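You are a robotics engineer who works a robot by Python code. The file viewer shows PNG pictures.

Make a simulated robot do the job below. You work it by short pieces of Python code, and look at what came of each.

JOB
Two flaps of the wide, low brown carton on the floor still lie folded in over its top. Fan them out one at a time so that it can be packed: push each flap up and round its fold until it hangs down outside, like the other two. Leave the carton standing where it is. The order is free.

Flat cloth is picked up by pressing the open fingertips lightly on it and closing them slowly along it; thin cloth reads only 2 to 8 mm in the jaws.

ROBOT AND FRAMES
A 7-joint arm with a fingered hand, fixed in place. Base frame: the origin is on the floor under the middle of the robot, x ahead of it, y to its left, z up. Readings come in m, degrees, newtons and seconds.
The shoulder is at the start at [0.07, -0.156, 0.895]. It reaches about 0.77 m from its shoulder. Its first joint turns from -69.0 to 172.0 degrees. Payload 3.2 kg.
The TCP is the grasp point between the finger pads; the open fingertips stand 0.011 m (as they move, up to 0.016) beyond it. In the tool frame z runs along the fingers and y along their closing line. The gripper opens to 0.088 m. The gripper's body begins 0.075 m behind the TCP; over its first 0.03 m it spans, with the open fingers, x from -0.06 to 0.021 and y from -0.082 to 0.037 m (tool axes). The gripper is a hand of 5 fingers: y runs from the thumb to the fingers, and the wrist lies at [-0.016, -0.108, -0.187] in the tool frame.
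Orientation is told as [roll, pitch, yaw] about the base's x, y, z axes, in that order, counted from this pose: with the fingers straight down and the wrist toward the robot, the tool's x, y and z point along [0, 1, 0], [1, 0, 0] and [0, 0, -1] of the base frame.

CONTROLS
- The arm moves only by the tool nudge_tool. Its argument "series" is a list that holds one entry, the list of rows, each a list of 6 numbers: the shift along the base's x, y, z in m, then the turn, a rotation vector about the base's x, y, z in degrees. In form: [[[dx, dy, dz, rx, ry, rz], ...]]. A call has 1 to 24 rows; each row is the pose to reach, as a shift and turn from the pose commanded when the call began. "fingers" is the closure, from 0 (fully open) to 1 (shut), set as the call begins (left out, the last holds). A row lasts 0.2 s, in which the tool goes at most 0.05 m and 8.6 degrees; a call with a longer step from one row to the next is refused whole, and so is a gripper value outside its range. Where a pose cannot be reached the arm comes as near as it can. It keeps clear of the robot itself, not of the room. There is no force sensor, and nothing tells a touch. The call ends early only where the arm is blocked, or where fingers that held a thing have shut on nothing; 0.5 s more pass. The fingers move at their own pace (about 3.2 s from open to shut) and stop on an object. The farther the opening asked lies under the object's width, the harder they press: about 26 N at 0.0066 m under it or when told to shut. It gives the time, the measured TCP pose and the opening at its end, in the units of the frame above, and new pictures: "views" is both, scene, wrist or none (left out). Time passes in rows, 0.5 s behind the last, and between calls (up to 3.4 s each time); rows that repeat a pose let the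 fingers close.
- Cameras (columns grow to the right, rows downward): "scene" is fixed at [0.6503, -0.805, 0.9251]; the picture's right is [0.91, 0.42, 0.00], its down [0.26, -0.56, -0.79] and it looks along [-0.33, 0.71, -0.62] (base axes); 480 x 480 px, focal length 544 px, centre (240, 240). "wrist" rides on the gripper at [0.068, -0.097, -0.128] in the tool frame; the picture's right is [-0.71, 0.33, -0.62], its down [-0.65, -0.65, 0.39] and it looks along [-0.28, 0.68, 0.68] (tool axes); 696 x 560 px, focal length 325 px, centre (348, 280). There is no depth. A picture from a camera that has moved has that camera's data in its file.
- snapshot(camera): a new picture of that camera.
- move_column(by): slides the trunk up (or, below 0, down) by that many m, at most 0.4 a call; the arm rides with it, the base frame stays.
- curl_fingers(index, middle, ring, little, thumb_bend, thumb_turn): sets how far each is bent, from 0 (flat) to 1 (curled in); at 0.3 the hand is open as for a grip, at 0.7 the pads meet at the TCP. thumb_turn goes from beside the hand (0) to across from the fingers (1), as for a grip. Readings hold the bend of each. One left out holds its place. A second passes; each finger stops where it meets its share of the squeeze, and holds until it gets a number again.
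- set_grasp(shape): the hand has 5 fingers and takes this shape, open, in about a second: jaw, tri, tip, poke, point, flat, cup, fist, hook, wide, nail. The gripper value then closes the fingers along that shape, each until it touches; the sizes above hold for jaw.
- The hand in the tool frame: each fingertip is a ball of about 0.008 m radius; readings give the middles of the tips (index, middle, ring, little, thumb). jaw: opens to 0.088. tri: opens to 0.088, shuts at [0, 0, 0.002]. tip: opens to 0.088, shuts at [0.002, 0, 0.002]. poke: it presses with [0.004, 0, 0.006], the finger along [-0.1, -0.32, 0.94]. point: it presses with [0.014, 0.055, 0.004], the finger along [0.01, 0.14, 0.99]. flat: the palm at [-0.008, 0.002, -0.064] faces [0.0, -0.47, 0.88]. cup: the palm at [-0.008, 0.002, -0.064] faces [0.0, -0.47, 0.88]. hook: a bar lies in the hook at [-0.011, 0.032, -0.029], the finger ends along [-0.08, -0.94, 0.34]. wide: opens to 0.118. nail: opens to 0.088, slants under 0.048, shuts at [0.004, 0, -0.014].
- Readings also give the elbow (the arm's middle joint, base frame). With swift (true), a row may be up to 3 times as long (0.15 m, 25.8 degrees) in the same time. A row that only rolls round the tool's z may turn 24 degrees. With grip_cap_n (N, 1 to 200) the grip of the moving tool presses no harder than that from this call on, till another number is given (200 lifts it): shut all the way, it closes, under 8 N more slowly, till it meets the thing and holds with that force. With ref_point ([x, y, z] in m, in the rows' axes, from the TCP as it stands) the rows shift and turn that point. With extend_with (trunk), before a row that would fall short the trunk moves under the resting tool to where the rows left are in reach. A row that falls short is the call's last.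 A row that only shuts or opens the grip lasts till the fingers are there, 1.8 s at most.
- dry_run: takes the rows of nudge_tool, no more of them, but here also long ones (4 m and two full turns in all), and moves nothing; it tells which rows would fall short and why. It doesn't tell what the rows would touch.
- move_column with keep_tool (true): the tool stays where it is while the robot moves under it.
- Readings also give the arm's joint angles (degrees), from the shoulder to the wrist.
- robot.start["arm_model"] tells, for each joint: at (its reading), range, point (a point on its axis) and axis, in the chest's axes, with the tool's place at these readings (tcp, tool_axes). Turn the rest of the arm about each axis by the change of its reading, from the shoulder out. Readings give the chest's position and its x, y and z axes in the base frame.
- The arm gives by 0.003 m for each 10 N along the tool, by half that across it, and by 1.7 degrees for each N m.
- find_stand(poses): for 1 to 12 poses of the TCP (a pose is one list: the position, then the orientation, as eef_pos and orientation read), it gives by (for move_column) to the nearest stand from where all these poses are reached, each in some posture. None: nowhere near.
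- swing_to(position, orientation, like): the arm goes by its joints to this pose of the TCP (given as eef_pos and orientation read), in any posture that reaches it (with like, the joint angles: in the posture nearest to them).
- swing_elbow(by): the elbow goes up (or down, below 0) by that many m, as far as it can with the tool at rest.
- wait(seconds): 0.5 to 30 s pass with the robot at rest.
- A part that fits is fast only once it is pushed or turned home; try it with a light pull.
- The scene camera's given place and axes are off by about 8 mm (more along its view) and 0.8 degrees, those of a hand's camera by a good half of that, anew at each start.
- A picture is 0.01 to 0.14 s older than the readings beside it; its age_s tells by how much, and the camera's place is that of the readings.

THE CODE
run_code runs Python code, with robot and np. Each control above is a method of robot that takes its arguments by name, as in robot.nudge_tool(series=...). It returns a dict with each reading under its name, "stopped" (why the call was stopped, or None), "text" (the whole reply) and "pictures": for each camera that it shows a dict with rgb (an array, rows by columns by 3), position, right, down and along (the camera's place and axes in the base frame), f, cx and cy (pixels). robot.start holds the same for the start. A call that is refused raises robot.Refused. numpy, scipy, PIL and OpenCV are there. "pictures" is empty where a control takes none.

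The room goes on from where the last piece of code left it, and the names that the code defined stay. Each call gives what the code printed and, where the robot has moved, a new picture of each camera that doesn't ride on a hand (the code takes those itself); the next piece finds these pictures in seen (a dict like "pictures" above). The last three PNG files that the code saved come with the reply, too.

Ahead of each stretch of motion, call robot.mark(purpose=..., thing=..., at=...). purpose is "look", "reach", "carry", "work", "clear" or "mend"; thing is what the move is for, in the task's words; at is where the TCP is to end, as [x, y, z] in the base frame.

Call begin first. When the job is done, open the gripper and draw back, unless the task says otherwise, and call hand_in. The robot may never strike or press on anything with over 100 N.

Request:
begin()

```text
The code runs in /workdir/runs/start0.
time: 0.0
eef_pos: [0.3364, -0.2035, 0.5442]
orientation: [0.0, 0.0, 0.1]
grip_width: 0.0878
shape: jaw
bend: [0.3, 0.3, 0.3, 0.3, 0.3, 0.98]
fingertips: [[0.0086, 0.0494, -0.0004], [-0.0096, 0.0521, 0.003], [-0.0277, 0.0505, -0.0009], [-0.0463, 0.0472, -0.0202], [0.0002, -0.0528, 0.0019]]
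joint angles: [133.7, 22.2, -14.4, 142.6, -16.1, 47.5, -12.6]
elbow: [0.2518, -0.2564, 1.0321]
trunk travel left (down, up): [-0.52, 0.32]
chest position: [0.0008, -0.0004, 0.8947]
chest axes: [[1.0, -0.0002, -0.0004], [0.0002, 1.0, 0.0013], [0.0004, -0.0013, 1.0]]
at 0 s; pictures: scene
```

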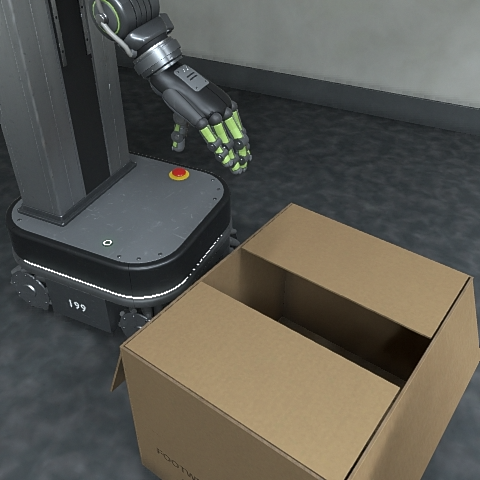

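```python
from PIL import Image
print(robot.start.keys())
for k,v in robot.start.items():
    if k not in('pictures',): print(k,v)
s=robot.snapshot(camera='scene'); w=robot.snapshot(camera='wrist')
S=s['pictures']['scene']; W=w['pictures']['wrist']
for P in (S,W):
    print({k:v for k,v in P.items() if k!='rgb'})
Image.fromarray(S['rgb']).resize((1440,1440),Image.LANCZOS).save('s.png')
Image.fromarray(W['rgb']).resize((1392,1120),Image.LANCZOS).save('w.png')
```

```text
dict_keys(['stopped', 'text', 'time', 'eef_pos', 'orientation', 'grip_width', 'shape', 'bend', 'fingertips', 'joint angles', 'elbow', 'trunk travel left (down, up)', 'chest position', 'chest axes', 'pictures', 'arm_model'])
stopped None
text time: 0.0
eef_pos: [0.3364, -0.2035, 0.5442]
orientation: [0.0, 0.0, 0.1]
grip_width: 0.0878
shape: jaw
bend: [0.3, 0.3, 0.3, 0.3, 0.3, 0.98]
fingertips: [[0.0086, 0.0494, -0.0004], [-0.0096, 0.0521, 0.003], [-0.0277, 0.0505, -0.0009], [-0.0463, 0.0472, -0.0202], [0.0002, -0.0528, 0.0019]]
joint angles: [133.7, 22.2, -14.4, 142.6, -16.1, 47.5, -12.6]
elbow: [0.2518, -0.2564, 1.0321]
trunk travel left (down, up): [-0.52, 0.32]
chest position: [0.0008, -0.0004, 0.8947]
chest axes: [[1.0, -0.0002, -0.0004], [0.0002, 1.0, 0.0013], [0.0004, -0.0013, 1.0]]
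time 0.0
eef_pos [0.3364, -0.2035, 0.5442]
orientation [0.0, 0.0, 0.1]
grip_width 0.0878
shape jaw
bend [0.3, 0.3, 0.3, 0.3, 0.3, 0.98]
fingertips [[0.0086, 0.0494, -0.0004], [-0.0096, 0.0521, 0.003], [-0.0277, 0.0505, -0.0009], [-0.0463, 0.0472, -0.0202], [0.0002, -0.0528, 0.0019]]
joint angles [133.7, 22.2, -14.4, 142.6, -16.1, 47.5, -12.6]
elbow [0.2518, -0.2564, 1.0321]
trunk travel left (down, up) [-0.52, 0.32]
chest position [0.0008, -0.0004, 0.8947]
chest axes [[1.0, -0.0002, -0.0004], [0.0002, 1.0, 0.0013], [0.0004, -0.0013, 1.0]]
arm_model {'at': [133.74, 22.22, -14.45, 142.65, -16.08, 47.46, -12.64], 'range': [[-66.0, 170.0], [-23.0, 147.0], [-147.0, 147.0], [2.0, 144.0], [-164.0, 164.0], [-115.0, 115.0], [-172.0, 172.0]], 'point': [[0.0697, -0.089, 0.0004], [0.0697, -0.1546, 0.0005], [0.1195, -0.1827, 0.0482], [0.2528, -0.2549, 0.1382], [0.2615, -0.2511, 0.0378], [0.2272, -0.2183, -0.1623], [0.2604, -0.2184, -0.2062]], 'axis': [[0.0, -1.0, 0.0013], [0.6916, -0.0009, -0.7223], [0.6686, -0.3774, 0.6407], [0.4371, 0.8965, 0.0719], [-0.1666, 0.1593, -0.9731], [-0.1753, -0.9759, -0.1298], [0.6023, -0.002, -0.7982]], 'slides': [False, False, False, False, False, False, False], 'tcp': [0.3351, -0.2026, -0.3491], 'tool_axes': [[0.0006, 1.0, -0.0021], [1.0, -0.0006, 0.0007], [0.0007, -0.0021, -1.0]]}
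{'position': array([ 0.6503, -0.805 ,  0.9251]), 'right': array([0.9065, 0.4222, 0.    ]), 'down': array([ 0.2607, -0.5597, -0.7867]), 'along': array([-0.3321,  0.7131, -0.6174]), 'f': 543.8, 'cx': 240.0, 'cy': 240.0, 'age_s': 0.129}
{'position': array([ 0.2377, -0.1364,  0.6728]), 'right': array([ 0.3311, -0.7088,  0.6229]), 'down': array([-0.6544, -0.6481, -0.3896]), 'along': array([ 0.6798, -0.2786, -0.6783]), 'f': 325.4, 'cx': 348.0, 'cy': 280.0, 'age_s': 0.13}
at 0 s; pictures: s.png, w.png
```

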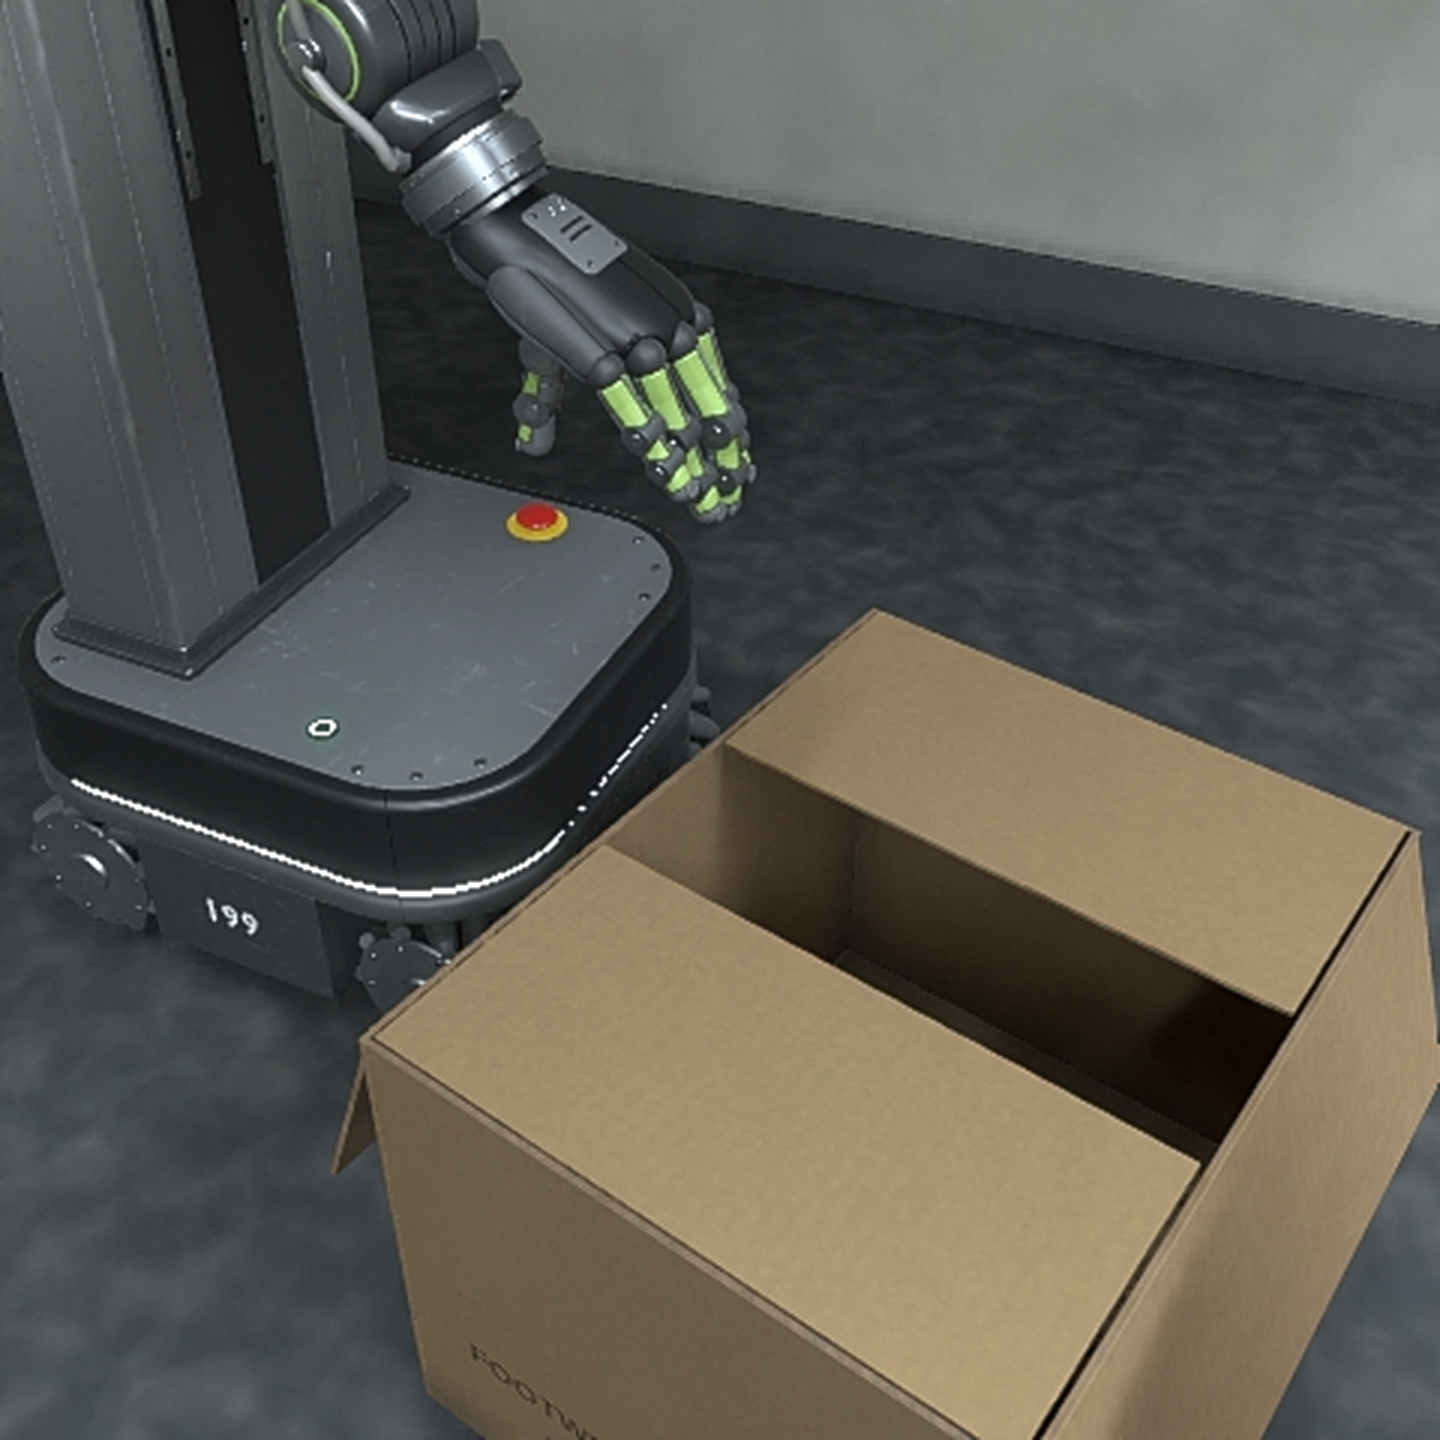

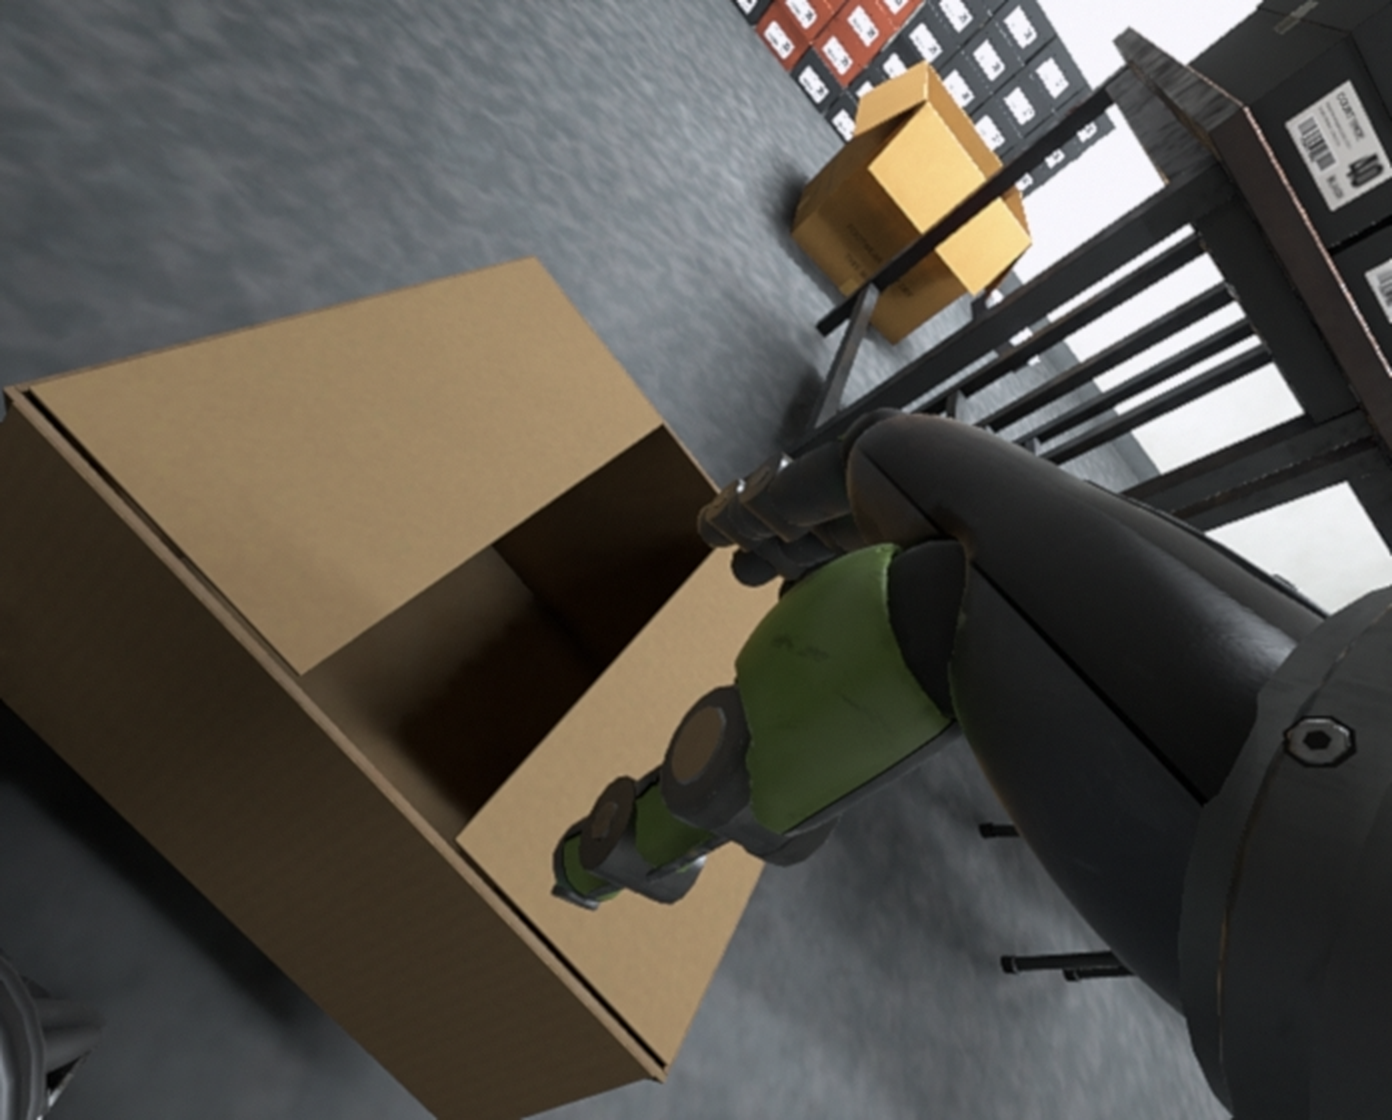

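```python
def ray(P,u,v):
    d=P['along']+P['right']*(u-P['cx'])/P['f']+P['down']*(v-P['cy'])/P['f']
    return np.array(P['position']),d/np.linalg.norm(d)
def tri(*rs):
    A=np.zeros((3,3));b=np.zeros(3)
    for o,d in rs:
        M=np.eye(3)-np.outer(d,d);A+=M;b+=M@o
    p=np.linalg.solve(A,b)
    return p,[np.linalg.norm(np.cross(p-o,d)) for o,d in rs]
def onz(P,u,v,z):
    o,d=ray(P,u,v);return o+d*(z-o[2])/d[2]
def proj(P,p):
    q=np.array(p)-P['position'];z=q@P['along']
    return np.array([P['cx']+P['f']*(q@P['right'])/z,P['cy']+P['f']*(q@P['down'])/z])
np.set_printoptions(precision=4,suppress=True)
pts={'A':((875,609),(5,390)),'B':((1420,833),(537,257)),'C':((362,1040),(665,1080)),
'f1n':((727,744),(300,674)),'f1f':((1293,1015),(663,424)),'f2n':((607,846),(457,838))}
for k,(a,b) in pts.items():
    print(k,tri(ray(S,a[0]/3,a[1]/3),ray(W,b[0]/2,b[1]/2)))
print('bottom C',onz(S,427/3,1393/3,0), 'inner',onz(S,850/3,950/3,0.005))
```

```text
A (array([0.3728, 0.0385, 0.3284]), [np.float64(0.004594465679178161), np.float64(0.004594465679178263)])
B (array([ 0.7192, -0.0334,  0.3233]), [np.float64(0.0035787318625742012), np.float64(0.0035787318625741245)])
C (array([ 0.2811, -0.4034,  0.3213]), [np.float64(0.006344444381752345), np.float64(0.0063444443817522855)])
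f1n (array([ 0.345 , -0.1276,  0.3265]), [np.float64(0.005438479754446023), np.float64(0.00543847975444611)])
f1f (array([ 0.6788, -0.1978,  0.3225]), [np.float64(0.003513729556886713), np.float64(0.0035137295568866585)])
f2n (array([ 0.3232, -0.2349,  0.3252]), [np.float64(0.005547908961584641), np.float64(0.005547908961584652)])
bottom C [ 0.2699 -0.4059  0.    ] inner [0.3684 0.0387 0.005 ]
at 0 s; pictures: none, as the robot has not moved
```

```python
import cv2
from PIL import ImageDraw
def crops(P,cs,name,r=20,k=10,cols=4,gain=1.0):
    im=Image.fromarray(np.clip(P['rgb'].astype(float)*gain,0,255).astype('uint8'))
    rows=(len(cs)+cols-1)//cols
    out=Image.new('RGB',(cols*2*r*k,rows*2*r*k))
    for i,(u,v) in enumerate(cs):
        u=int(round(u));v=int(round(v))
        c=im.crop((u-r,v-r,u+r,v+r)).resize((2*r*k,2*r*k),Image.BICUBIC)
        d=ImageDraw.Draw(c);d.text((3,3),f'{u},{v}',fill='yellow')
        for t in range(-r,r+1,5):
            d.line([(r+t)*k,r*k-3,(r+t)*k,r*k+3],fill='cyan');d.line([r*k-3,(r+t)*k,r*k+3,(r+t)*k],fill='cyan')
        out.paste(c,((i%cols)*2*r*k,(i//cols)*2*r*k))
    out.save(name)
crops(S,[(a[0]/3,a[1]/3) for a,b in pts.values()]+[(400,388),(142,464),(283,317),(178,146),(240,165),(111,391)],'s.png')
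crops(W,[(b[0]/2,b[1]/2) for a,b in pts.values()]+[(357,274),(290,440)],'w.png')
```

```text
at 0 s; pictures: s.png, w.png
```

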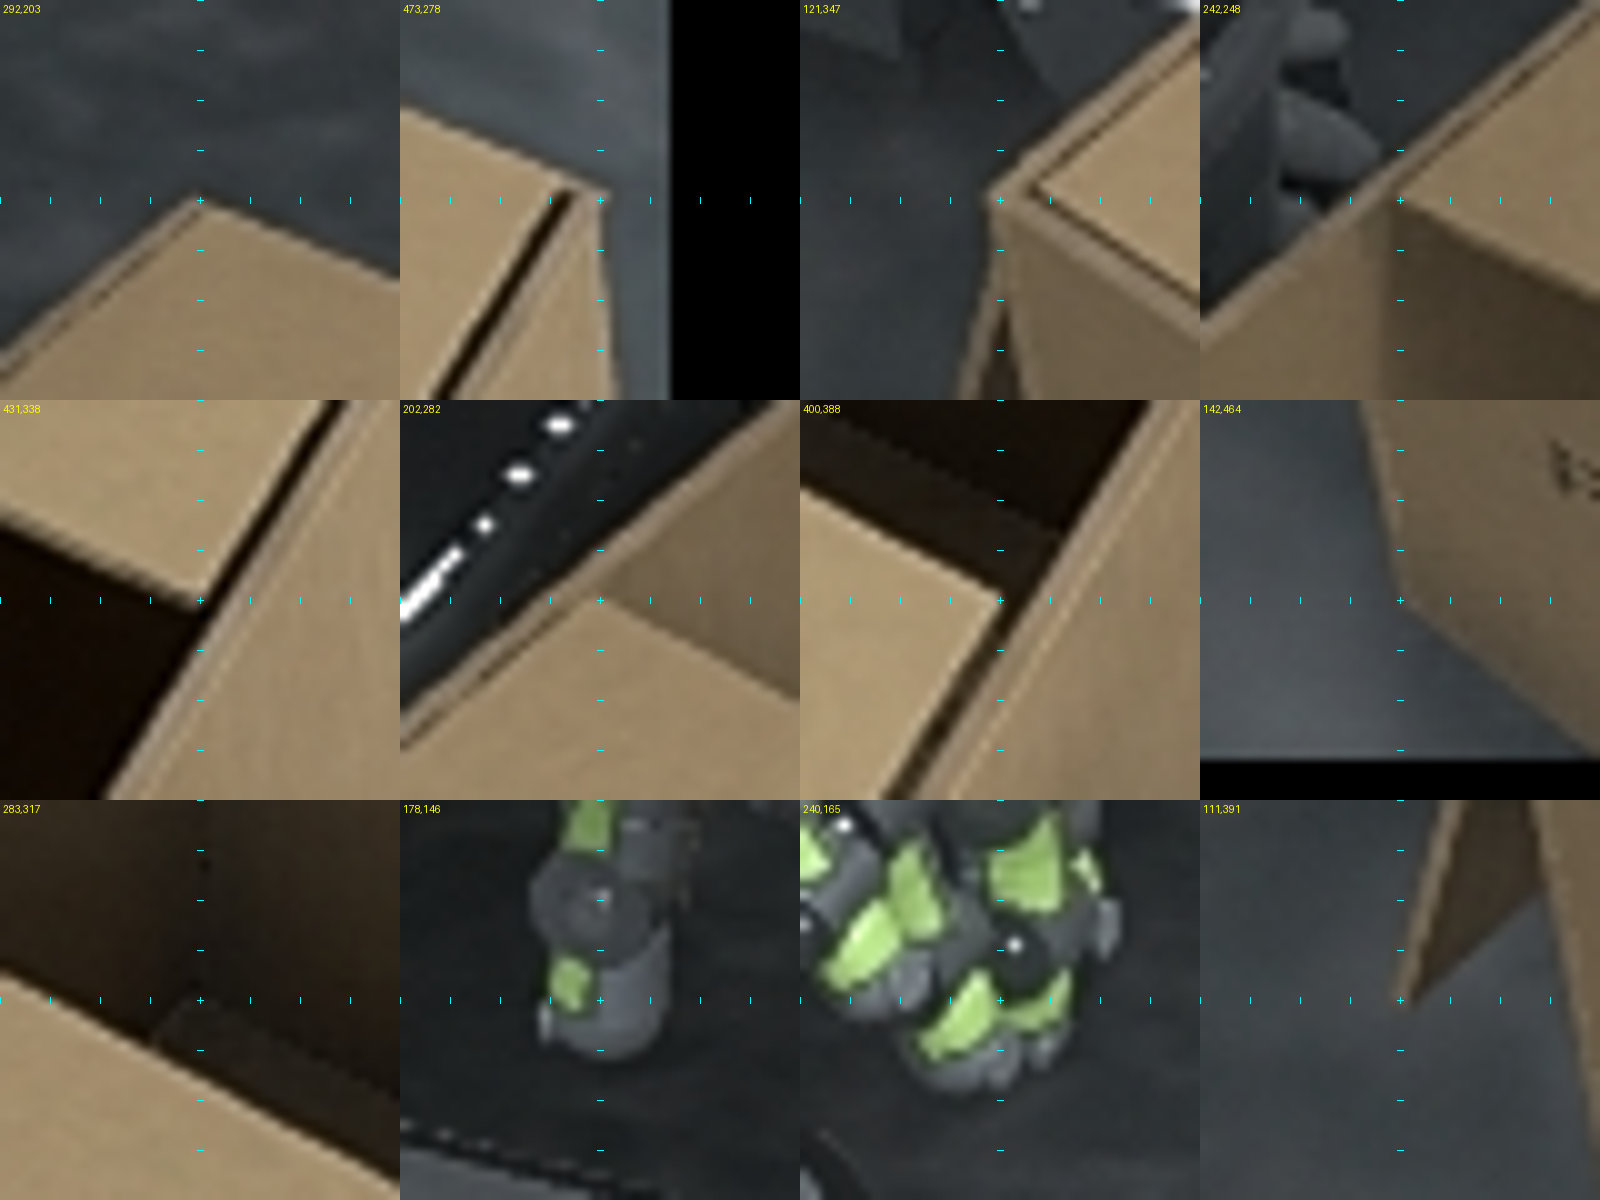

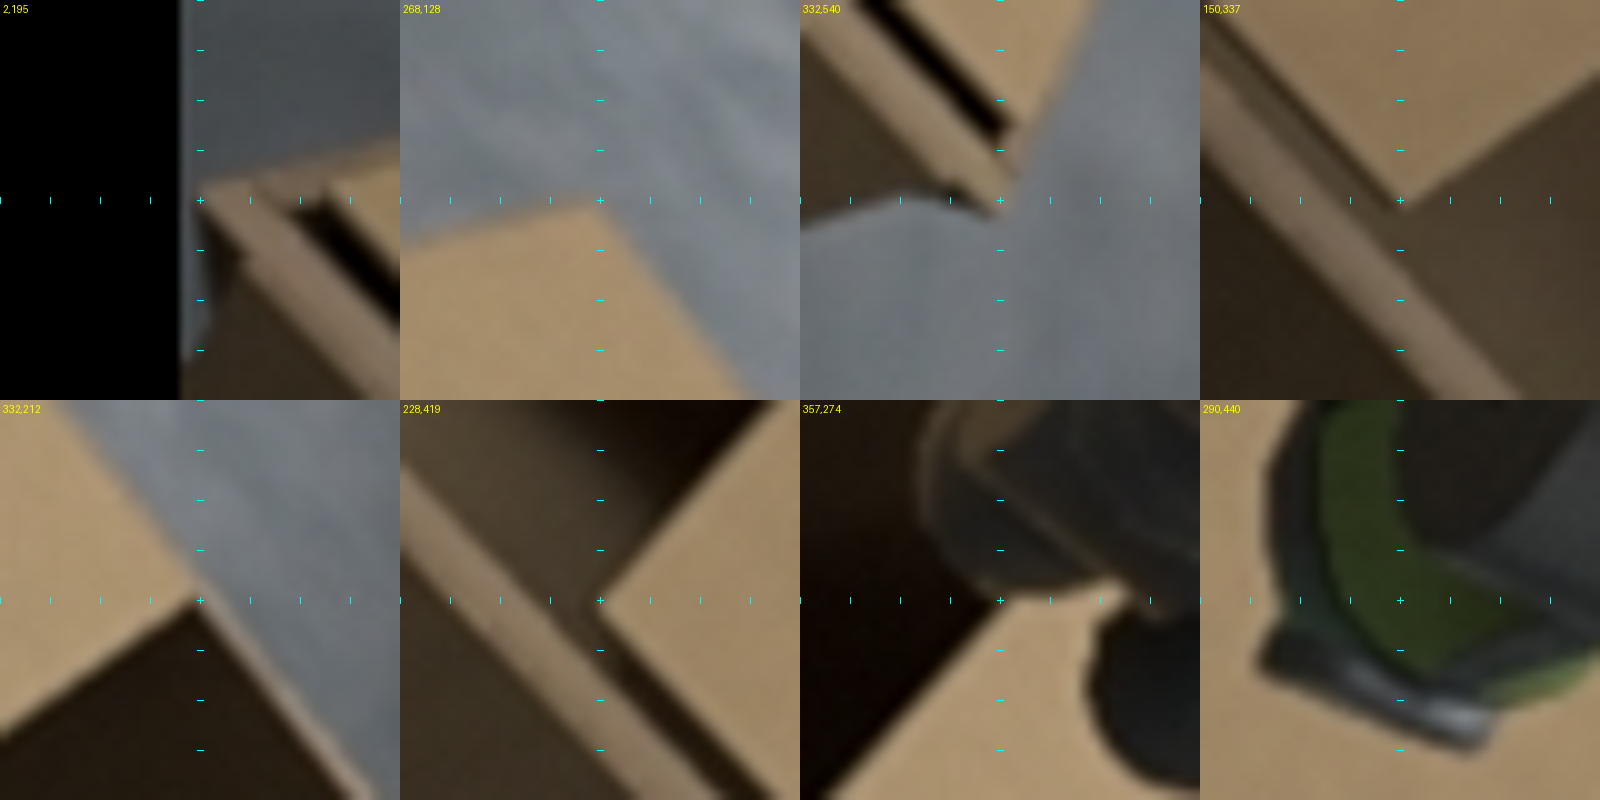

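```python
from scipy.optimize import least_squares
from scipy.spatial.transform import Rotation as Rot
R0=np.array([[0,1,0],[1,0,0],[0,0,-1.]]).T
def Rtool(o): return Rot.from_euler('xyz',o,degrees=True).as_matrix()@R0
def ori(R): return Rot.from_matrix(R@R0.T).as_euler('xyz',degrees=True)
st=robot.start
Rs=Rtool(st['orientation']);ps=np.array(st['eef_pos'])
tips=[ps+Rs@np.array(t) for t in st['fingertips']]
print([proj(S,t) for t in tips]);print([proj(W,t) for t in tips])
def pert(P,x):
    Q=dict(P);R=Rot.from_rotvec(x[3:6]).as_matrix()
    Q['position']=P['position']+x[:3]
    for k in('right','down','along'):Q[k]=R@P[k]
    return Q
def model(x):
    cx,cy,yaw,a,b,H,L,z1,z2,g=x[:10]
    c,s=np.cos(yaw),np.sin(yaw)
    T=lambda u,v,z:np.array([cx+c*u-s*v,cy+s*u+c*v,z])
    return dict(A=T(-a,b,H),B=T(a,b,H),C=T(-a,-b,H),f1n=T(-a+g,b-L,z1),f1f=T(a-g,b-L,z1),f2n=T(-a+g,-b+L,z2),f2f=T(a-g,-b+L,z2),Cb=T(-a+.002,-b,0),Ai=T(-a+.006,b-.005,0.006),th=tips[4],mid=tips[1],idx=tips[0])
oS=dict(A=(291.7,202.5),B=(474,277.3),C=(119.5,346.5),f1n=(242,247.8),f1f=(431,337.5),f2n=(201.5,281),f2f=(400,387.7),Cb=(142.3,464),Ai=(283,316.5),th=(179,147))
oW=dict(A=(1.7,194.3),B=(268,127.7),C=(332.3,541.5),f1n=(150.5,338),f1f=(331.5,211.7),f2n=(228,419.7),idx=(361,262.5))
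def res(x):
    m=model(x);S2=pert(S,x[10:16]);W2=pert(W,x[16:22]);r=[]
    for k,v in oS.items(): r+=list((proj(S2,m[k])-v)/(1 if k in('th','Ai') else .6))
    for k,v in oW.items(): r+=list((proj(W2,m[k])-v)/(4 if k=='idx' else .8))
    r+=list(x[10:13]/.006)+list(x[13:16]/np.radians(.6))+list(x[16:19]/.003)+list(x[19:22]/np.radians(.35))
    return np.array(r)
x0=np.r_[.5,-.22,-.2,.177,.225,.325,.17,.325,.325,.007,np.zeros(12)]
f=least_squares(res,x0);print(f.x,np.degrees(f.x[2]));print(f.fun.round(1))
print(np.sqrt(np.diag(np.linalg.inv(f.jac.T@f.jac)))[:10])
```

```text
[array([252.7989, 160.2543]), array([249.2068, 168.886 ]), array([242.6526, 172.3959]), array([234.4251, 165.7697]), array([185.8258, 149.3792])]
[array([364.8825, 265.4742]), array([381.9889, 283.4005]), array([404.1442, 300.4324]), array([445.3503, 312.0788]), array([304.2472, 431.0164])]
[ 0.509  -0.2164 -0.2092  0.18    0.2304  0.319   0.1751  0.321   0.3219
  0.0072  0.0027 -0.0013  0.0007  0.0016 -0.0117 -0.005  -0.0009 -0.0005
  0.0007 -0.0031 -0.0026 -0.0008] -11.988304120917947
[-0.2  0.2  0.2 -0.2  0.  -0.4 -0.3 -0.4 -0.3  0.7 -0.1  0.2 -0.  -0.1
  0.5  0.5  0.2 -0.5  0.2 -0.4  0.5  0.5 -0.7 -0.5 -0.1  0.8 -0.2 -0.5
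  0.1 -0.5  0.  -0.3  0.4  0.5  0.5 -0.2  0.1  0.2 -1.1 -0.5 -0.3 -0.2
  0.2 -0.5 -0.4 -0.1]
[0.0018 0.0021 0.0047 0.0008 0.0011 0.0015 0.0009 0.0017 0.0017 0.0005]
at 0 s; pictures: none, as the robot has not moved
```

```python
X=f.x.copy();S2=pert(S,X[10:16]);W2=pert(W,X[16:22])
BC=np.array([X[0],X[1],0]);yaw=X[2];U=np.array([np.cos(yaw),np.sin(yaw),0]);V=np.array([-np.sin(yaw),np.cos(yaw),0]);Z=np.array([0,0,1.])
B=np.c_[U,V,Z]
tb=lambda p:(np.array(p)-BC)@B
fb=lambda q:BC+B@np.array(q)
for uv in [(822,330),(985,830),(1008,965),(1070,975),(795,235),(893,342),(795,440)]:
    p=onz(W2,uv[0]/2,uv[1]/2,0);print(uv,p,tb(p))
for th in range(5,35,3):
    t=np.radians(th)
    print(th,proj(S2,fb([-.18-.174*np.sin(t),-.228,.319-.174*np.cos(t)])),proj(S2,fb([.18+.174*np.sin(t),.228,.319-.174*np.cos(t)])))
g=(255*(W['rgb']/255.)**0.55).astype('uint8')
Image.fromarray(g).resize((1392,1120),Image.LANCZOS).rotate(58,expand=True,resample=Image.BICUBIC).save('w.png')
import inspect
print([m for m in dir(robot) if not m.startswith('_')])
```

```text
(822, 330) [ 1.8137 -0.442   0.    ] [1.3231 0.0503 0.    ]
(985, 830) [ 0.9065 -1.178   0.    ] [ 0.5886 -0.858   0.    ]
(1008, 965) [ 0.7078 -1.2531  0.    ] [ 0.4098 -0.9727  0.    ]
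(1070, 975) [ 0.778  -1.4516  0.    ] [ 0.5197 -1.1523  0.    ]
(795, 235) [ 2.0824 -0.25    0.    ] [1.5461 0.294  0.    ]
(893, 342) [ 2.1296 -0.6631  0.    ] [ 1.6781 -0.1003  0.    ]
(795, 440) [ 1.3648 -0.4933  0.    ] [ 0.8947 -0.0931  0.    ]
5 [127.3787 410.677 ] [455.8272 350.7281]
8 [123.4519 407.4562] [460.8159 352.6784]
11 [119.548  404.1117] [465.8862 354.4619]
14 [115.6732 400.6505] [471.0293 356.0725]
17 [111.8335 397.0792] [476.2359 357.504 ]
20 [108.0348 393.4044] [481.4964 358.7504]
23 [104.2827 389.6329] [486.8005 359.8059]
26 [100.5829 385.771 ] [492.1375 360.6645]
29 [ 96.9409 381.8251] [497.4964 361.3207]
32 [ 93.362  377.8018] [502.8653 361.7687]
['Refused', 'start']
at 0 s; pictures: w.png
```

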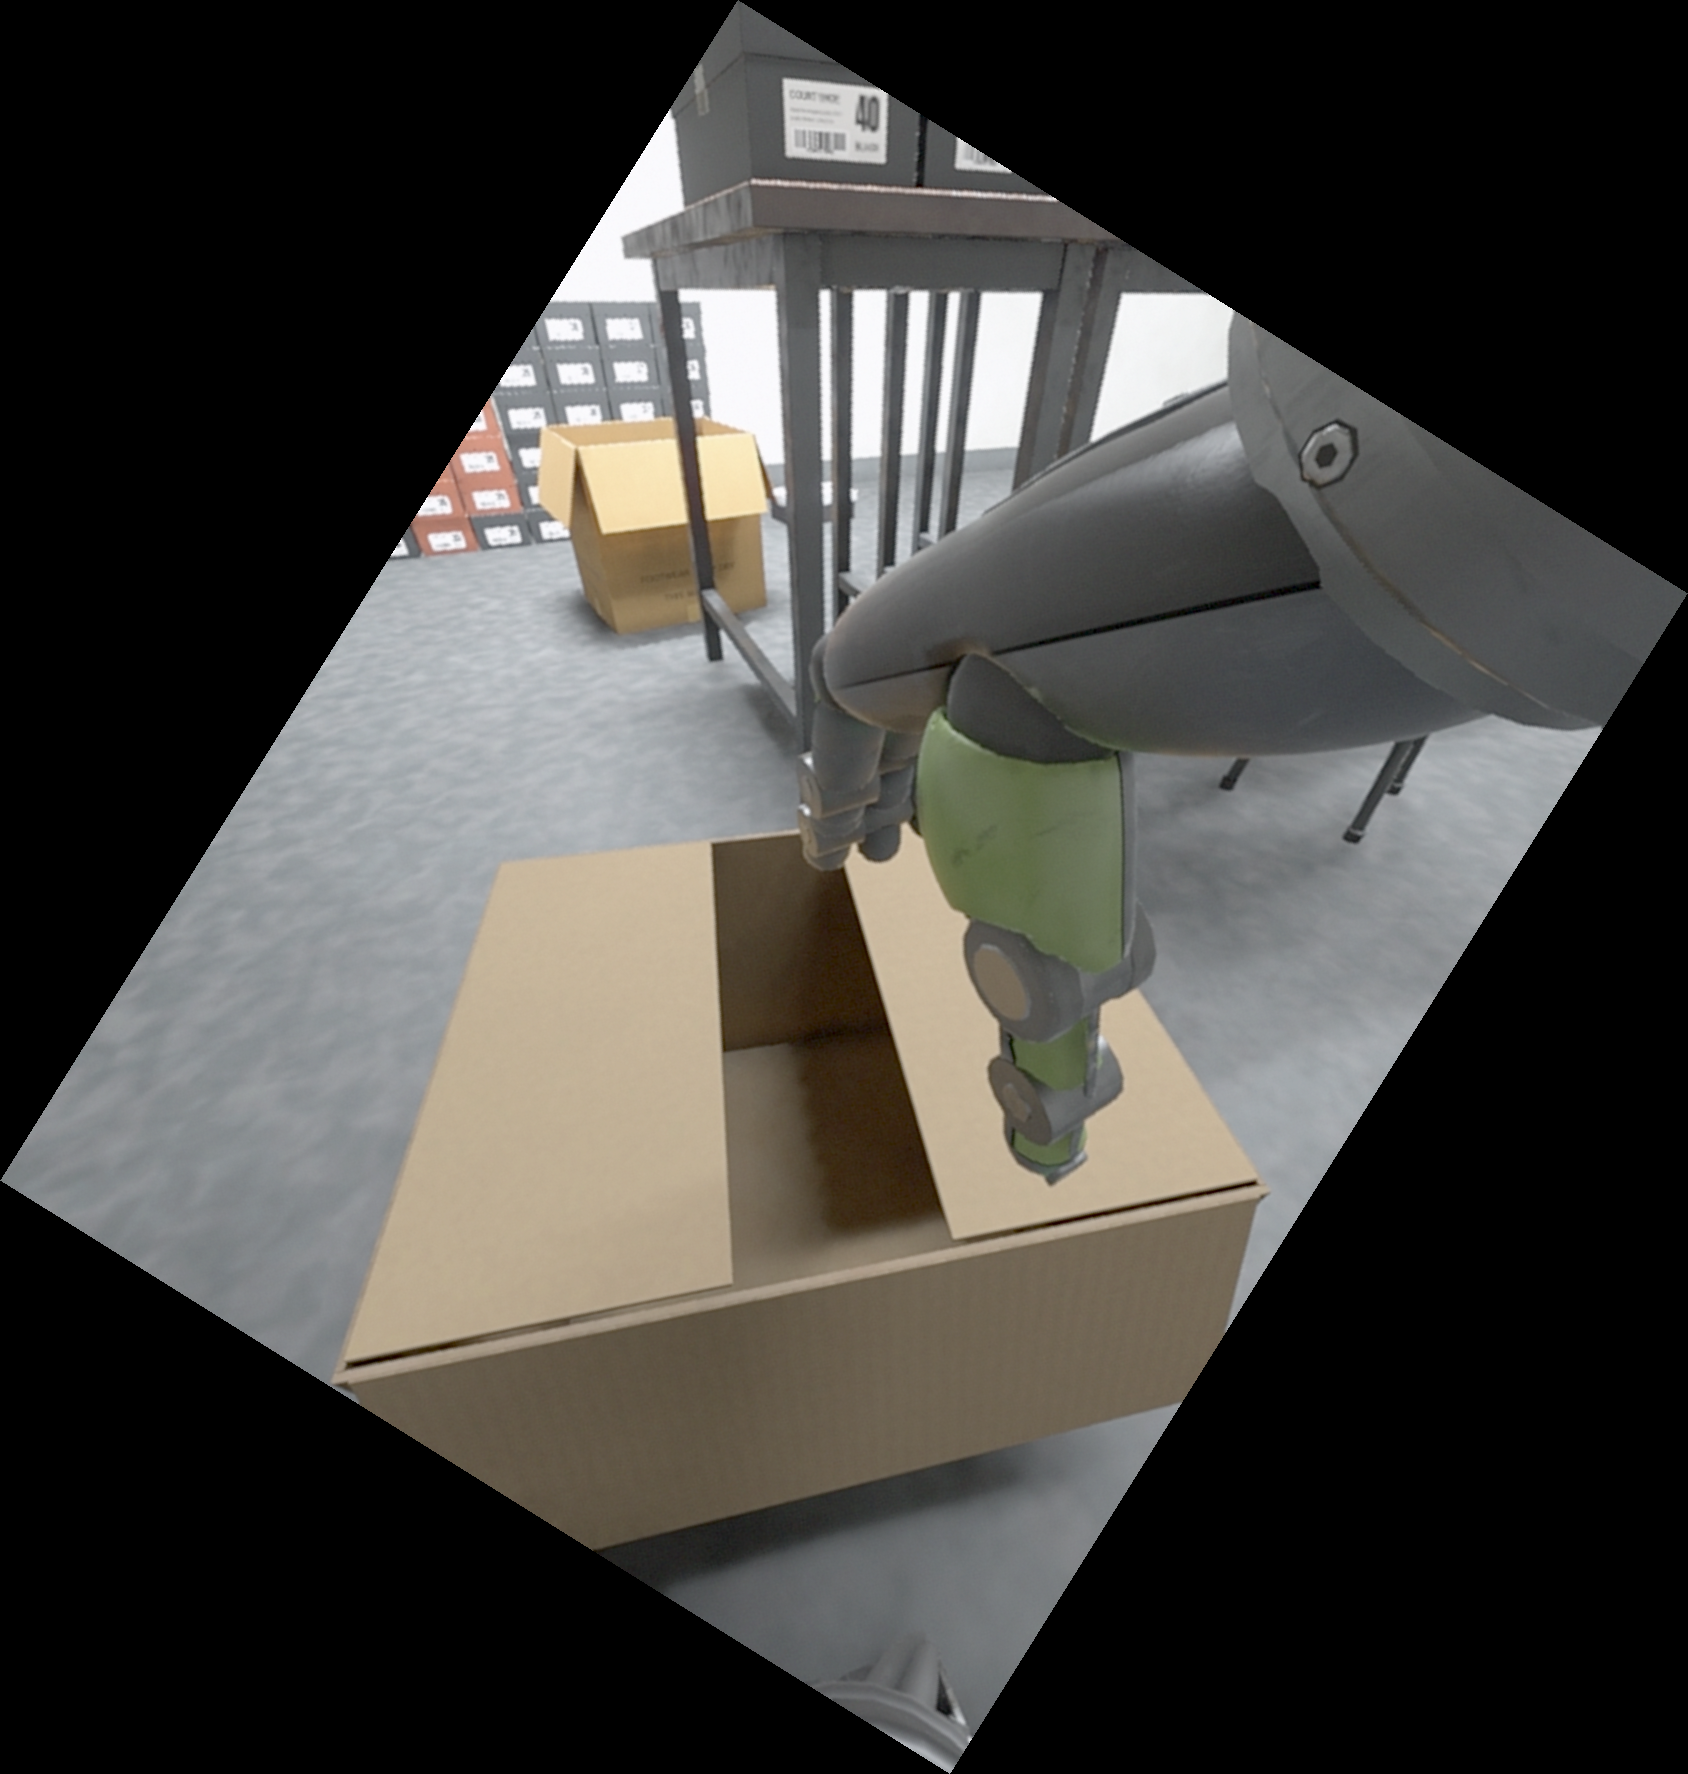

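```python
am=st['arm_model'];q0=np.array(am['at']);rng=np.array(am['range'])
def fk(q):
    R=np.eye(3);t=np.zeros(3);P=[]
    for i in range(7):
        p=np.array(am['point'][i]);a=np.array(am['axis'][i]);a=a/np.linalg.norm(a)
        P.append(R@p+t)
        Ri=Rot.from_rotvec(a*np.radians(q[i]-q0[i])).as_matrix()
        t=t+R@(p-Ri@p);R=R@Ri
    return R@np.array(am['tcp'])+t,R@np.array(am['tool_axes']).T,P
dT=np.array([0,.883,.469]);nT=np.array([0,-.469,.883]);HT=np.c_[[1,0,0],dT,nT];HT/=np.linalg.norm(HT,axis=0)
def Rhand(phi,al):
    p,a=np.radians([phi,al]);e=-Z*np.cos(p)+V*np.sin(p)
    d=e*np.cos(a)+U*np.sin(a);x=U*np.cos(a)-e*np.sin(a)
    return np.c_[x,d,np.cross(x,d)]@HT.T
tipT=np.array([-.03,.085,-.022])
HV,HZ=.229,.319
def pose(q,phi,al):
    R=Rhand(phi,al);return fb(q)-R@tipT,R
def arc(s,th,r,u): 
    t=np.radians(th);return np.array([u,s*(HV-r*np.cos(t)),HZ+r*np.sin(t)])
def ik(p,R,qi,cz):
    def r(q):
        a,b,_=fk(q);return np.r_[(a+[0,0,cz]-p)*1000,Rot.from_matrix(b@R.T).as_rotvec()*200,(q-qi)*.01]
    o=least_squares(r,np.clip(qi,rng[:,0]+.1,rng[:,1]-.1),bounds=(rng[:,0],rng[:,1]),max_nfev=60);return o.x,np.linalg.norm(o.fun[:6])
for al in(25,35,45):
  for u in(-.04,):
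    ps_=[]
    for s in(-1,1):
        for th,ph in[(-12,48),(90,38),(135,25),(180,10),(220,-8),(258,-25)]:
            p,R=pose(arc(s,th,.14,u),s*ph,al);ps_.append(list(p)+list(ori(R)))
            wr=p+R@[-.016,-.108,-.187]
            print(al,s,th,wr,[round(np.linalg.norm(wr-[.07,-.156,z]),3) for z in(.895,.8,.7,.6)])
    print(robot.find_stand(poses=[[float(v) for v in p] for p in ps_])['text'])
```

```text
25 -1 -12 [ 0.3886 -0.1476  0.4852] [np.float64(0.519), np.float64(0.448), np.float64(0.384), np.float64(0.339)]
25 -1 90 [ 0.3527 -0.3167  0.6746] [np.float64(0.393), np.float64(0.348), np.float64(0.326), np.float64(0.334)]
25 -1 135 [ 0.3215 -0.4635  0.6503] [np.float64(0.467), np.float64(0.425), np.float64(0.4), np.float64(0.4)]
25 -1 180 [ 0.3002 -0.564   0.5556] [np.float64(0.578), np.float64(0.528), np.float64(0.49), np.float64(0.471)]
25 -1 220 [ 0.2919 -0.6028  0.4496] [np.float64(0.669), np.float64(0.61), np.float64(0.558), np.float64(0.521)]
25 -1 258 [ 0.2956 -0.5857  0.3677] [np.float64(0.717), np.float64(0.65), np.float64(0.588), np.float64(0.538)]
25 1 -12 [ 0.3557 -0.3027  0.4031] [np.float64(0.587), np.float64(0.511), np.float64(0.437), np.float64(0.377)]
25 1 90 [ 0.3888 -0.1464  0.6067] [np.float64(0.43), np.float64(0.373), np.float64(0.332), np.float64(0.319)]
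25 1 135 [ 0.4173 -0.0124  0.6036] [np.float64(0.476), np.float64(0.424), np.float64(0.388), np.float64(0.376)]
25 1 180 [0.4368 0.0796 0.5365] [np.float64(0.564), np.float64(0.509), np.float64(0.466), np.float64(0.441)]
25 1 220 [0.4449 0.1178 0.465 ] [np.float64(0.633), np.float64(0.573), np.float64(0.52), np.float64(0.484)]
25 1 258 [0.4433 0.1098 0.4143] [np.float64(0.664), np.float64(0.599), np.float64(0.54), np.float64(0.494)]
by: -0.4
35 -1 -12 [ 0.3478 -0.1537  0.4721] [np.float64(0.506), np.float64(0.43), np.float64(0.359), np.float64(0.306)]
35 -1 90 [ 0.3124 -0.3204  0.6593] [np.float64(0.376), np.float64(0.325), np.float64(0.296), np.float64(0.299)]
35 -1 135 [ 0.282  -0.4635  0.6326] [np.float64(0.456), np.float64(0.409), np.float64(0.38), np.float64(0.375)]
35 -1 180 [ 0.2617 -0.5593  0.5364] [np.float64(0.573), np.float64(0.518), np.float64(0.476), np.float64(0.451)]
35 -1 220 [ 0.2547 -0.5921  0.4303] [np.float64(0.663), np.float64(0.601), np.float64(0.545), np.float64(0.503)]
35 -1 258 [ 0.2595 -0.5696  0.35  ] [np.float64(0.71), np.float64(0.64), np.float64(0.574), np.float64(0.519)]
35 1 -12 [ 0.3209 -0.2805  0.3901] [np.float64(0.577), np.float64(0.496), np.float64(0.418), np.float64(0.35)]
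35 1 90 [ 0.3535 -0.1266  0.5913] [np.float64(0.416), np.float64(0.353), np.float64(0.305), np.float64(0.285)]
35 1 135 [0.3812 0.0037 0.586 ] [np.float64(0.467), np.float64(0.41), np.float64(0.368), np.float64(0.35)]
35 1 180 [0.3997 0.0909 0.5173] [np.float64(0.559), np.float64(0.5), np.float64(0.451), np.float64(0.42)]
35 1 220 [0.4066 0.1232 0.4457] [np.float64(0.627), np.float64(0.563), np.float64(0.506), np.float64(0.464)]
35 1 258 [0.4038 0.1098 0.3967] [np.float64(0.656), np.float64(0.587), np.float64(0.524), np.float64(0.473)]
by: -0.3
45 -1 -12 [ 0.3099 -0.1654  0.4548] [np.float64(0.501), np.float64(0.42), np.float64(0.343), np.float64(0.281)]
45 -1 90 [ 0.2752 -0.3288  0.6389] [np.float64(0.371), np.float64(0.313), np.float64(0.275), np.float64(0.271)]
45 -1 135 [ 0.2458 -0.467   0.6091] [np.float64(0.458), np.float64(0.405), np.float64(0.369), np.float64(0.357)]
45 -1 180 [ 0.2268 -0.5565  0.5109] [np.float64(0.577), np.float64(0.518), np.float64(0.47), np.float64(0.439)]
45 -1 220 [ 0.2215 -0.5814  0.4047] [np.float64(0.667), np.float64(0.6), np.float64(0.54), np.float64(0.492)]
45 -1 258 [ 0.2278 -0.5517  0.3265] [np.float64(0.71), np.float64(0.637), np.float64(0.567), np.float64(0.506)]
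45 1 -12 [ 0.291  -0.2545  0.3728] [np.float64(0.576), np.float64(0.491), np.float64(0.407), np.float64(0.332)]
45 1 90 [ 0.3229 -0.1038  0.5709] [np.float64(0.414), np.float64(0.345), np.float64(0.289), np.float64(0.26)]
45 1 135 [0.3496 0.0216 0.5625] [np.float64(0.469), np.float64(0.408), np.float64(0.359), np.float64(0.333)]
45 1 180 [0.3668 0.1025 0.4918] [np.float64(0.563), np.float64(0.5), np.float64(0.445), np.float64(0.408)]
45 1 220 [0.3719 0.1269 0.42  ] [np.float64(0.63), np.float64(0.562), np.float64(0.5), np.float64(0.451)]
45 1 258 [0.3676 0.1063 0.3732] [np.float64(0.655), np.float64(0.583), np.float64(0.514), np.float64(0.457)]
by: -0.5
at 0 s; pictures: scene
```

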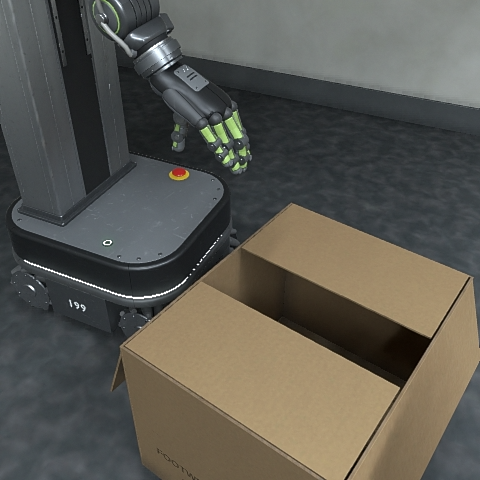

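```python
cur=[ps.copy(),Rs.copy()]
def rows(poses,base=None):
    p0,R0_=base or cur
    return [[float(v) for v in np.r_[p-p0,Rot.from_matrix(R@R0_.T).as_rotvec(degrees=True)]] for p,R in poses]
for al,u,dz in[(35,-.04,.3),(30,-.04,.32),(35,-.03,.33)]:
    path=[]
    for s in(-1,1):
        path.append(pose([u,0,.36],s*48,al))
        for th,ph in[(-12,48),(40,48),(90,38),(135,25),(180,10),(220,-8),(258,-25)]:
            path.append(pose(arc(s,th,.14,u),s*ph,al))
        path.append(pose([u,s*.36,.38],0,al))
    r=robot.dry_run(series=[rows([(p+[0,0,dz],R) for p,R in path])]);print(al,u,dz,r['text'])
    q=q0.copy()
    for p,R in path:
        q,e=ik(p,R,q,.895-dz);print(q.round(0),round(e,1),(fk(q)[2][3]+[0,0,.895-dz]).round(2))
print(robot.dry_run(series=[rows([pose([-.04,0,.36],-48,35)])])['text'])
```

```text
35 -0.04 0.3 would fall short: row 15, 16, 17, 18 (row 15: the arm would meet the robot's body; short by 0.073 m and 9.0 degrees; another posture of the arm reaches the last pose; with extend_with the robot looks for a place from which the rows are in reach)
fingertips at the last pose, as now bent (base frame): [[0.57, 0.174, 0.721], [0.557, 0.18, 0.707], [0.541, 0.18, 0.699], [0.516, 0.17, 0.699], [0.523, 0.236, 0.789]]
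[135.  29.  33. 123.  75.  63. -12.] 0.0 [ 0.24 -0.26  0.74]
[132.  40.  16. 126.  52.  55.  -7.] 0.0 [ 0.23 -0.31  0.71]
[167.  47.   5. 134.  73.  57. -32.] 0.0 [ 0.14 -0.34  0.76]
[153. 112.  49. 127.  62.  94. -82.] 0.0 [ 0.05 -0.39  0.52]
[ 154.  123.   58.  107.   70.   90. -106.] 0.0 [ 0.03 -0.38  0.48]
[ 160.  128.   52.   83.   79.   85. -123.] 0.0 [ 0.04 -0.36  0.46]
[ 170.  131.   41.   62.   90.   84. -134.] 0.0 [ 0.06 -0.36  0.45]
[ 170.  130.   25.   53.  113.   79. -137.] 0.0 [ 0.07 -0.35  0.44]
[ 159.  119.   56.   76.   92.   91. -118.] 0.0 [ 0.05 -0.38  0.5 ]
[156. 147.  31. 115. 110.  61. -89.] 0.0 [ 0.01 -0.3   0.4 ]
[158. 147.  10. 115. 105.  43. -96.] 0.0 [ 0.02 -0.29  0.39]
[164. 137.  13. 130.  90.  41. -62.] 0.0 [ 0.05 -0.33  0.42]
[152.  45.  24. 131. 148. -16. -57.] 0.0 [ 0.18 -0.32  0.75]
[150.  -0.  30. 114. 164. -20. -41.] 0.0 [ 0.22 -0.14  0.8 ]
[137. -23.  25.  93. 164. -10. -35.] 14.1 [ 0.24 -0.05  0.74]
[115. -23.  30.  79.  78.  23.  33.] 0.0 [ 0.28 -0.04  0.67]
[106. -23.  26.  76.  87.  34.  15.] 0.0 [ 0.29 -0.05  0.63]
[131.  -6.  47.  90.  91.  29.  16.] 0.0 [ 0.27 -0.11  0.74]
30 -0.04 0.32 would fall short: row 15, 16, 17, 18 (row 15: the arm would meet the robot's body; short by 0.032 m and 4.0 degrees; another posture of the arm reaches the last pose; with extend_with the robot looks for a place from which the rows are in reach)
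fingertips at the last pose, as now bent (base frame): [[0.573, 0.173, 0.739], [0.56, 0.179, 0.726], [0.542, 0.18, 0.72], [0.518, 0.17, 0.721], [0.533, 0.234, 0.812]]
[137.  29.  36. 119.  84.  66. -18.] 0.0 [ 0.24 -0.26  0.72]
[135.  40.  19. 124.  64.  57. -15.] 0.0 [ 0.23 -0.31  0.7 ]
[163.  54.  15. 129.  80.  69. -39.] 0.0 [ 0.14 -0.35  0.71]
[160. 104.  44. 121.  68.  99. -78.] 0.0 [ 0.07 -0.4   0.53]
[ 160.  117.   54.  102.   71.   96. -101.] 0.0 [ 0.05 -0.39  0.48]
[ 164.  122.   49.   80.   78.   90. -118.] 0.0 [ 0.06 -0.38  0.46]
[ 170.  124.   36.   60.   94.   85. -128.] 0.0 [ 0.07 -0.37  0.45]
[ 170.  122.   17.   53.  120.   80. -133.] 0.0 [ 0.07 -0.37  0.45]
[ 162.  111.   52.   71.   93.   95. -115.] 0.0 [ 0.06 -0.39  0.5 ]
[163. 144.  32. 113. 109.  68. -82.] 0.0 [ 0.03 -0.31  0.38]
[163. 147.  12. 114. 101.  51. -87.] 0.0 [ 0.04 -0.3   0.37]
[170. 130.  12. 127.  98.  44. -59.] 0.0 [ 0.07 -0.35  0.42]
[152.  50.  28. 126. 131.  -4. -39.] 0.0 [ 0.17 -0.34  0.72]
[149.   7.  32. 111. 150.  -9. -31.] 0.0 [ 0.22 -0.17  0.78]
[139. -22.  27.  92. 157.  -3. -26.] 0.0 [ 0.24 -0.05  0.73]
[119. -23.  29.  78. 105.  19.  11.] 0.0 [ 0.28 -0.04  0.66]
[110. -23.  26.  75. 105.  32.   1.] 0.0 [ 0.29 -0.05  0.63]
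[133.  -5.  48.  85. 111.  30.  -2.] 0.0 [ 0.26 -0.11  0.73]
35 -0.03 0.33 would fall short: row 15, 16, 17, 18 (row 15: the arm would meet the robot's body; short by 0.061 m and 7.0 degrees; another posture of the arm reaches the last pose; with extend_with the robot looks for a place from which the rows are in reach)
fingertips at the last pose, as now bent (base frame): [[0.58, 0.172, 0.751], [0.567, 0.178, 0.737], [0.551, 0.178, 0.729], [0.526, 0.168, 0.729], [0.533, 0.234, 0.819]]
[139.  31.  35. 122.  79.  65. -18.] 0.0 [ 0.23 -0.27  0.72]
[138.  43.  17. 126.  58.  57. -14.] 0.0 [ 0.22 -0.32  0.69]
[167.  59.  13. 131.  74.  69. -42.] 0.0 [ 0.13 -0.36  0.69]
[161. 108.  45. 123.  65.  97. -82.] 0.0 [ 0.07 -0.4   0.51]
[ 161.  119.   55.  103.   70.   95. -105.] 0.0 [ 0.05 -0.38  0.46]
[ 165.  125.   51.   82.   77.   89. -121.] 0.0 [ 0.06 -0.37  0.44]
[ 170.  127.   41.   63.   92.   85. -130.] 0.0 [ 0.07 -0.36  0.43]
[ 170.  130.   30.   58.  110.   81. -132.] 0.0 [ 0.07 -0.35  0.41]
[ 164.  115.   54.   73.   92.   94. -116.] 0.0 [ 0.06 -0.39  0.48]
[162. 147.  33. 116. 106.  64. -82.] 0.0 [ 0.03 -0.3   0.37]
[161. 147.  12. 117. 100.  45. -88.] 0.0 [ 0.03 -0.29  0.36]
[170. 133.  13. 129.  90.  42. -56.] 0.0 [ 0.07 -0.34  0.4 ]
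[157.  43.  24. 128. 141. -12. -46.] 0.0 [ 0.17 -0.31  0.73]
[152.   2.  31. 112. 161. -14. -39.] 0.0 [ 0.21 -0.15  0.77]
[141. -23.  26.  93. 164.  -6. -33.] 7.1 [ 0.23 -0.05  0.72]
[120. -23.  30.  80.  89.  21.  25.] 0.0 [ 0.27 -0.04  0.66]
[112. -23.  26.  78.  94.  32.  10.] 0.0 [ 0.29 -0.05  0.63]
[134.  -5.  48.  87. 101.  30.   6.] 0.0 [ 0.26 -0.11  0.72]
every row is in reach
fingertips at the last pose, as now bent (base frame): [[0.499, -0.16, 0.362], [0.484, -0.166, 0.35], [0.466, -0.17, 0.347], [0.443, -0.176, 0.358], [0.459, -0.065, 0.369]]
at 0 s; pictures: scene
```

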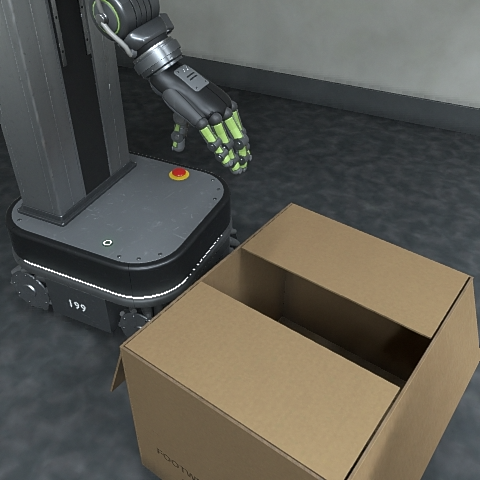

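```python
for al,u,dz,phe in[(25,-.03,.3,-25),(20,-.03,.3,-25),(25,0,.3,-25),(25,-.01,.3,-18),(20,-.02,.33,-20),(30,.01,.3,-20),(25,-.02,.27,-20)]:
    path=[]
    for s in(-1,1):
        a,uu,pe=(35,-.04,-20) if s<0 else (al,u,phe)
        path.append(pose([uu,0,.36],s*48,a))
        for th,ph in[(-12,48),(40,48),(90,38),(135,25),(180,10),(220,-6),(258,pe)]:
            path.append(pose(arc(s,th,.14,uu),s*ph,a))
        path.append(pose([uu,s*.33,.38],0,a))
    r=robot.dry_run(series=[rows([(p+[0,0,dz],R) for p,R in path])]);print(al,u,dz,phe,r['text'].split('\n')[0])
print(r.keys())
```

```text
25 -0.03 0.3 -25 would fall short: row 12, 13, 14, 15, 16, 17, 18 (row 12: joint 1 at its end (1 is at the shoulder); short by 0.049 m and 0.0 degrees; another posture of the arm reaches the last pose; with extend_with the robot looks for a place from which the rows are in reach)
20 -0.03 0.3 -25 would fall short: row 11, 12, 13, 14, 15, 16, 17, 18 (row 11: joint 1 at its end (1 is at the shoulder); short by 0.04 m and 0.0 degrees; another posture of the arm reaches the last pose; with extend_with the robot looks for a place from which the rows are in reach)
25 0 0.3 -25 would fall short: row 11, 12, 13, 14, 15, 16, 17, 18 (row 11: joint 1 at its end (1 is at the shoulder); short by 0.076 m and 0.0 degrees; another posture of the arm reaches the last pose; with extend_with the robot looks for a place from which the rows are in reach)
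25 -0.01 0.3 -18 would fall short: row 11, 12, 13, 14, 15, 16, 17, 18 (row 11: joint 1 at its end (1 is at the shoulder); short by 0.047 m and 0.0 degrees; another posture of the arm reaches the last pose; with extend_with the robot looks for a place from which the rows are in reach)
20 -0.02 0.33 -20 would fall short: row 1, 11, 12, 13, 14, 15, 16, 17, 18 (row 1: joint 4 at its end (1 is at the shoulder); short by 0.19 m and 65.0 degrees; another posture of the arm reaches the last pose; with extend_with the robot looks for a place from which the rows are in reach)
30 0.01 0.3 -20 would fall short: row 11, 12, 13, 14, 15, 16, 17, 18 (row 11: joint 1 at its end (1 is at the shoulder); short by 0.056 m and 0.0 degrees; another posture of the arm reaches the last pose; with extend_with the robot looks for a place from which the rows are in reach)
25 -0.02 0.27 -20 every row is in reach
dict_keys(['stopped', 'text', 'every row is in reach', 'fingertips at the last pose, as now bent (base frame)', 'pictures'])
at 0 s; pictures: scene
```

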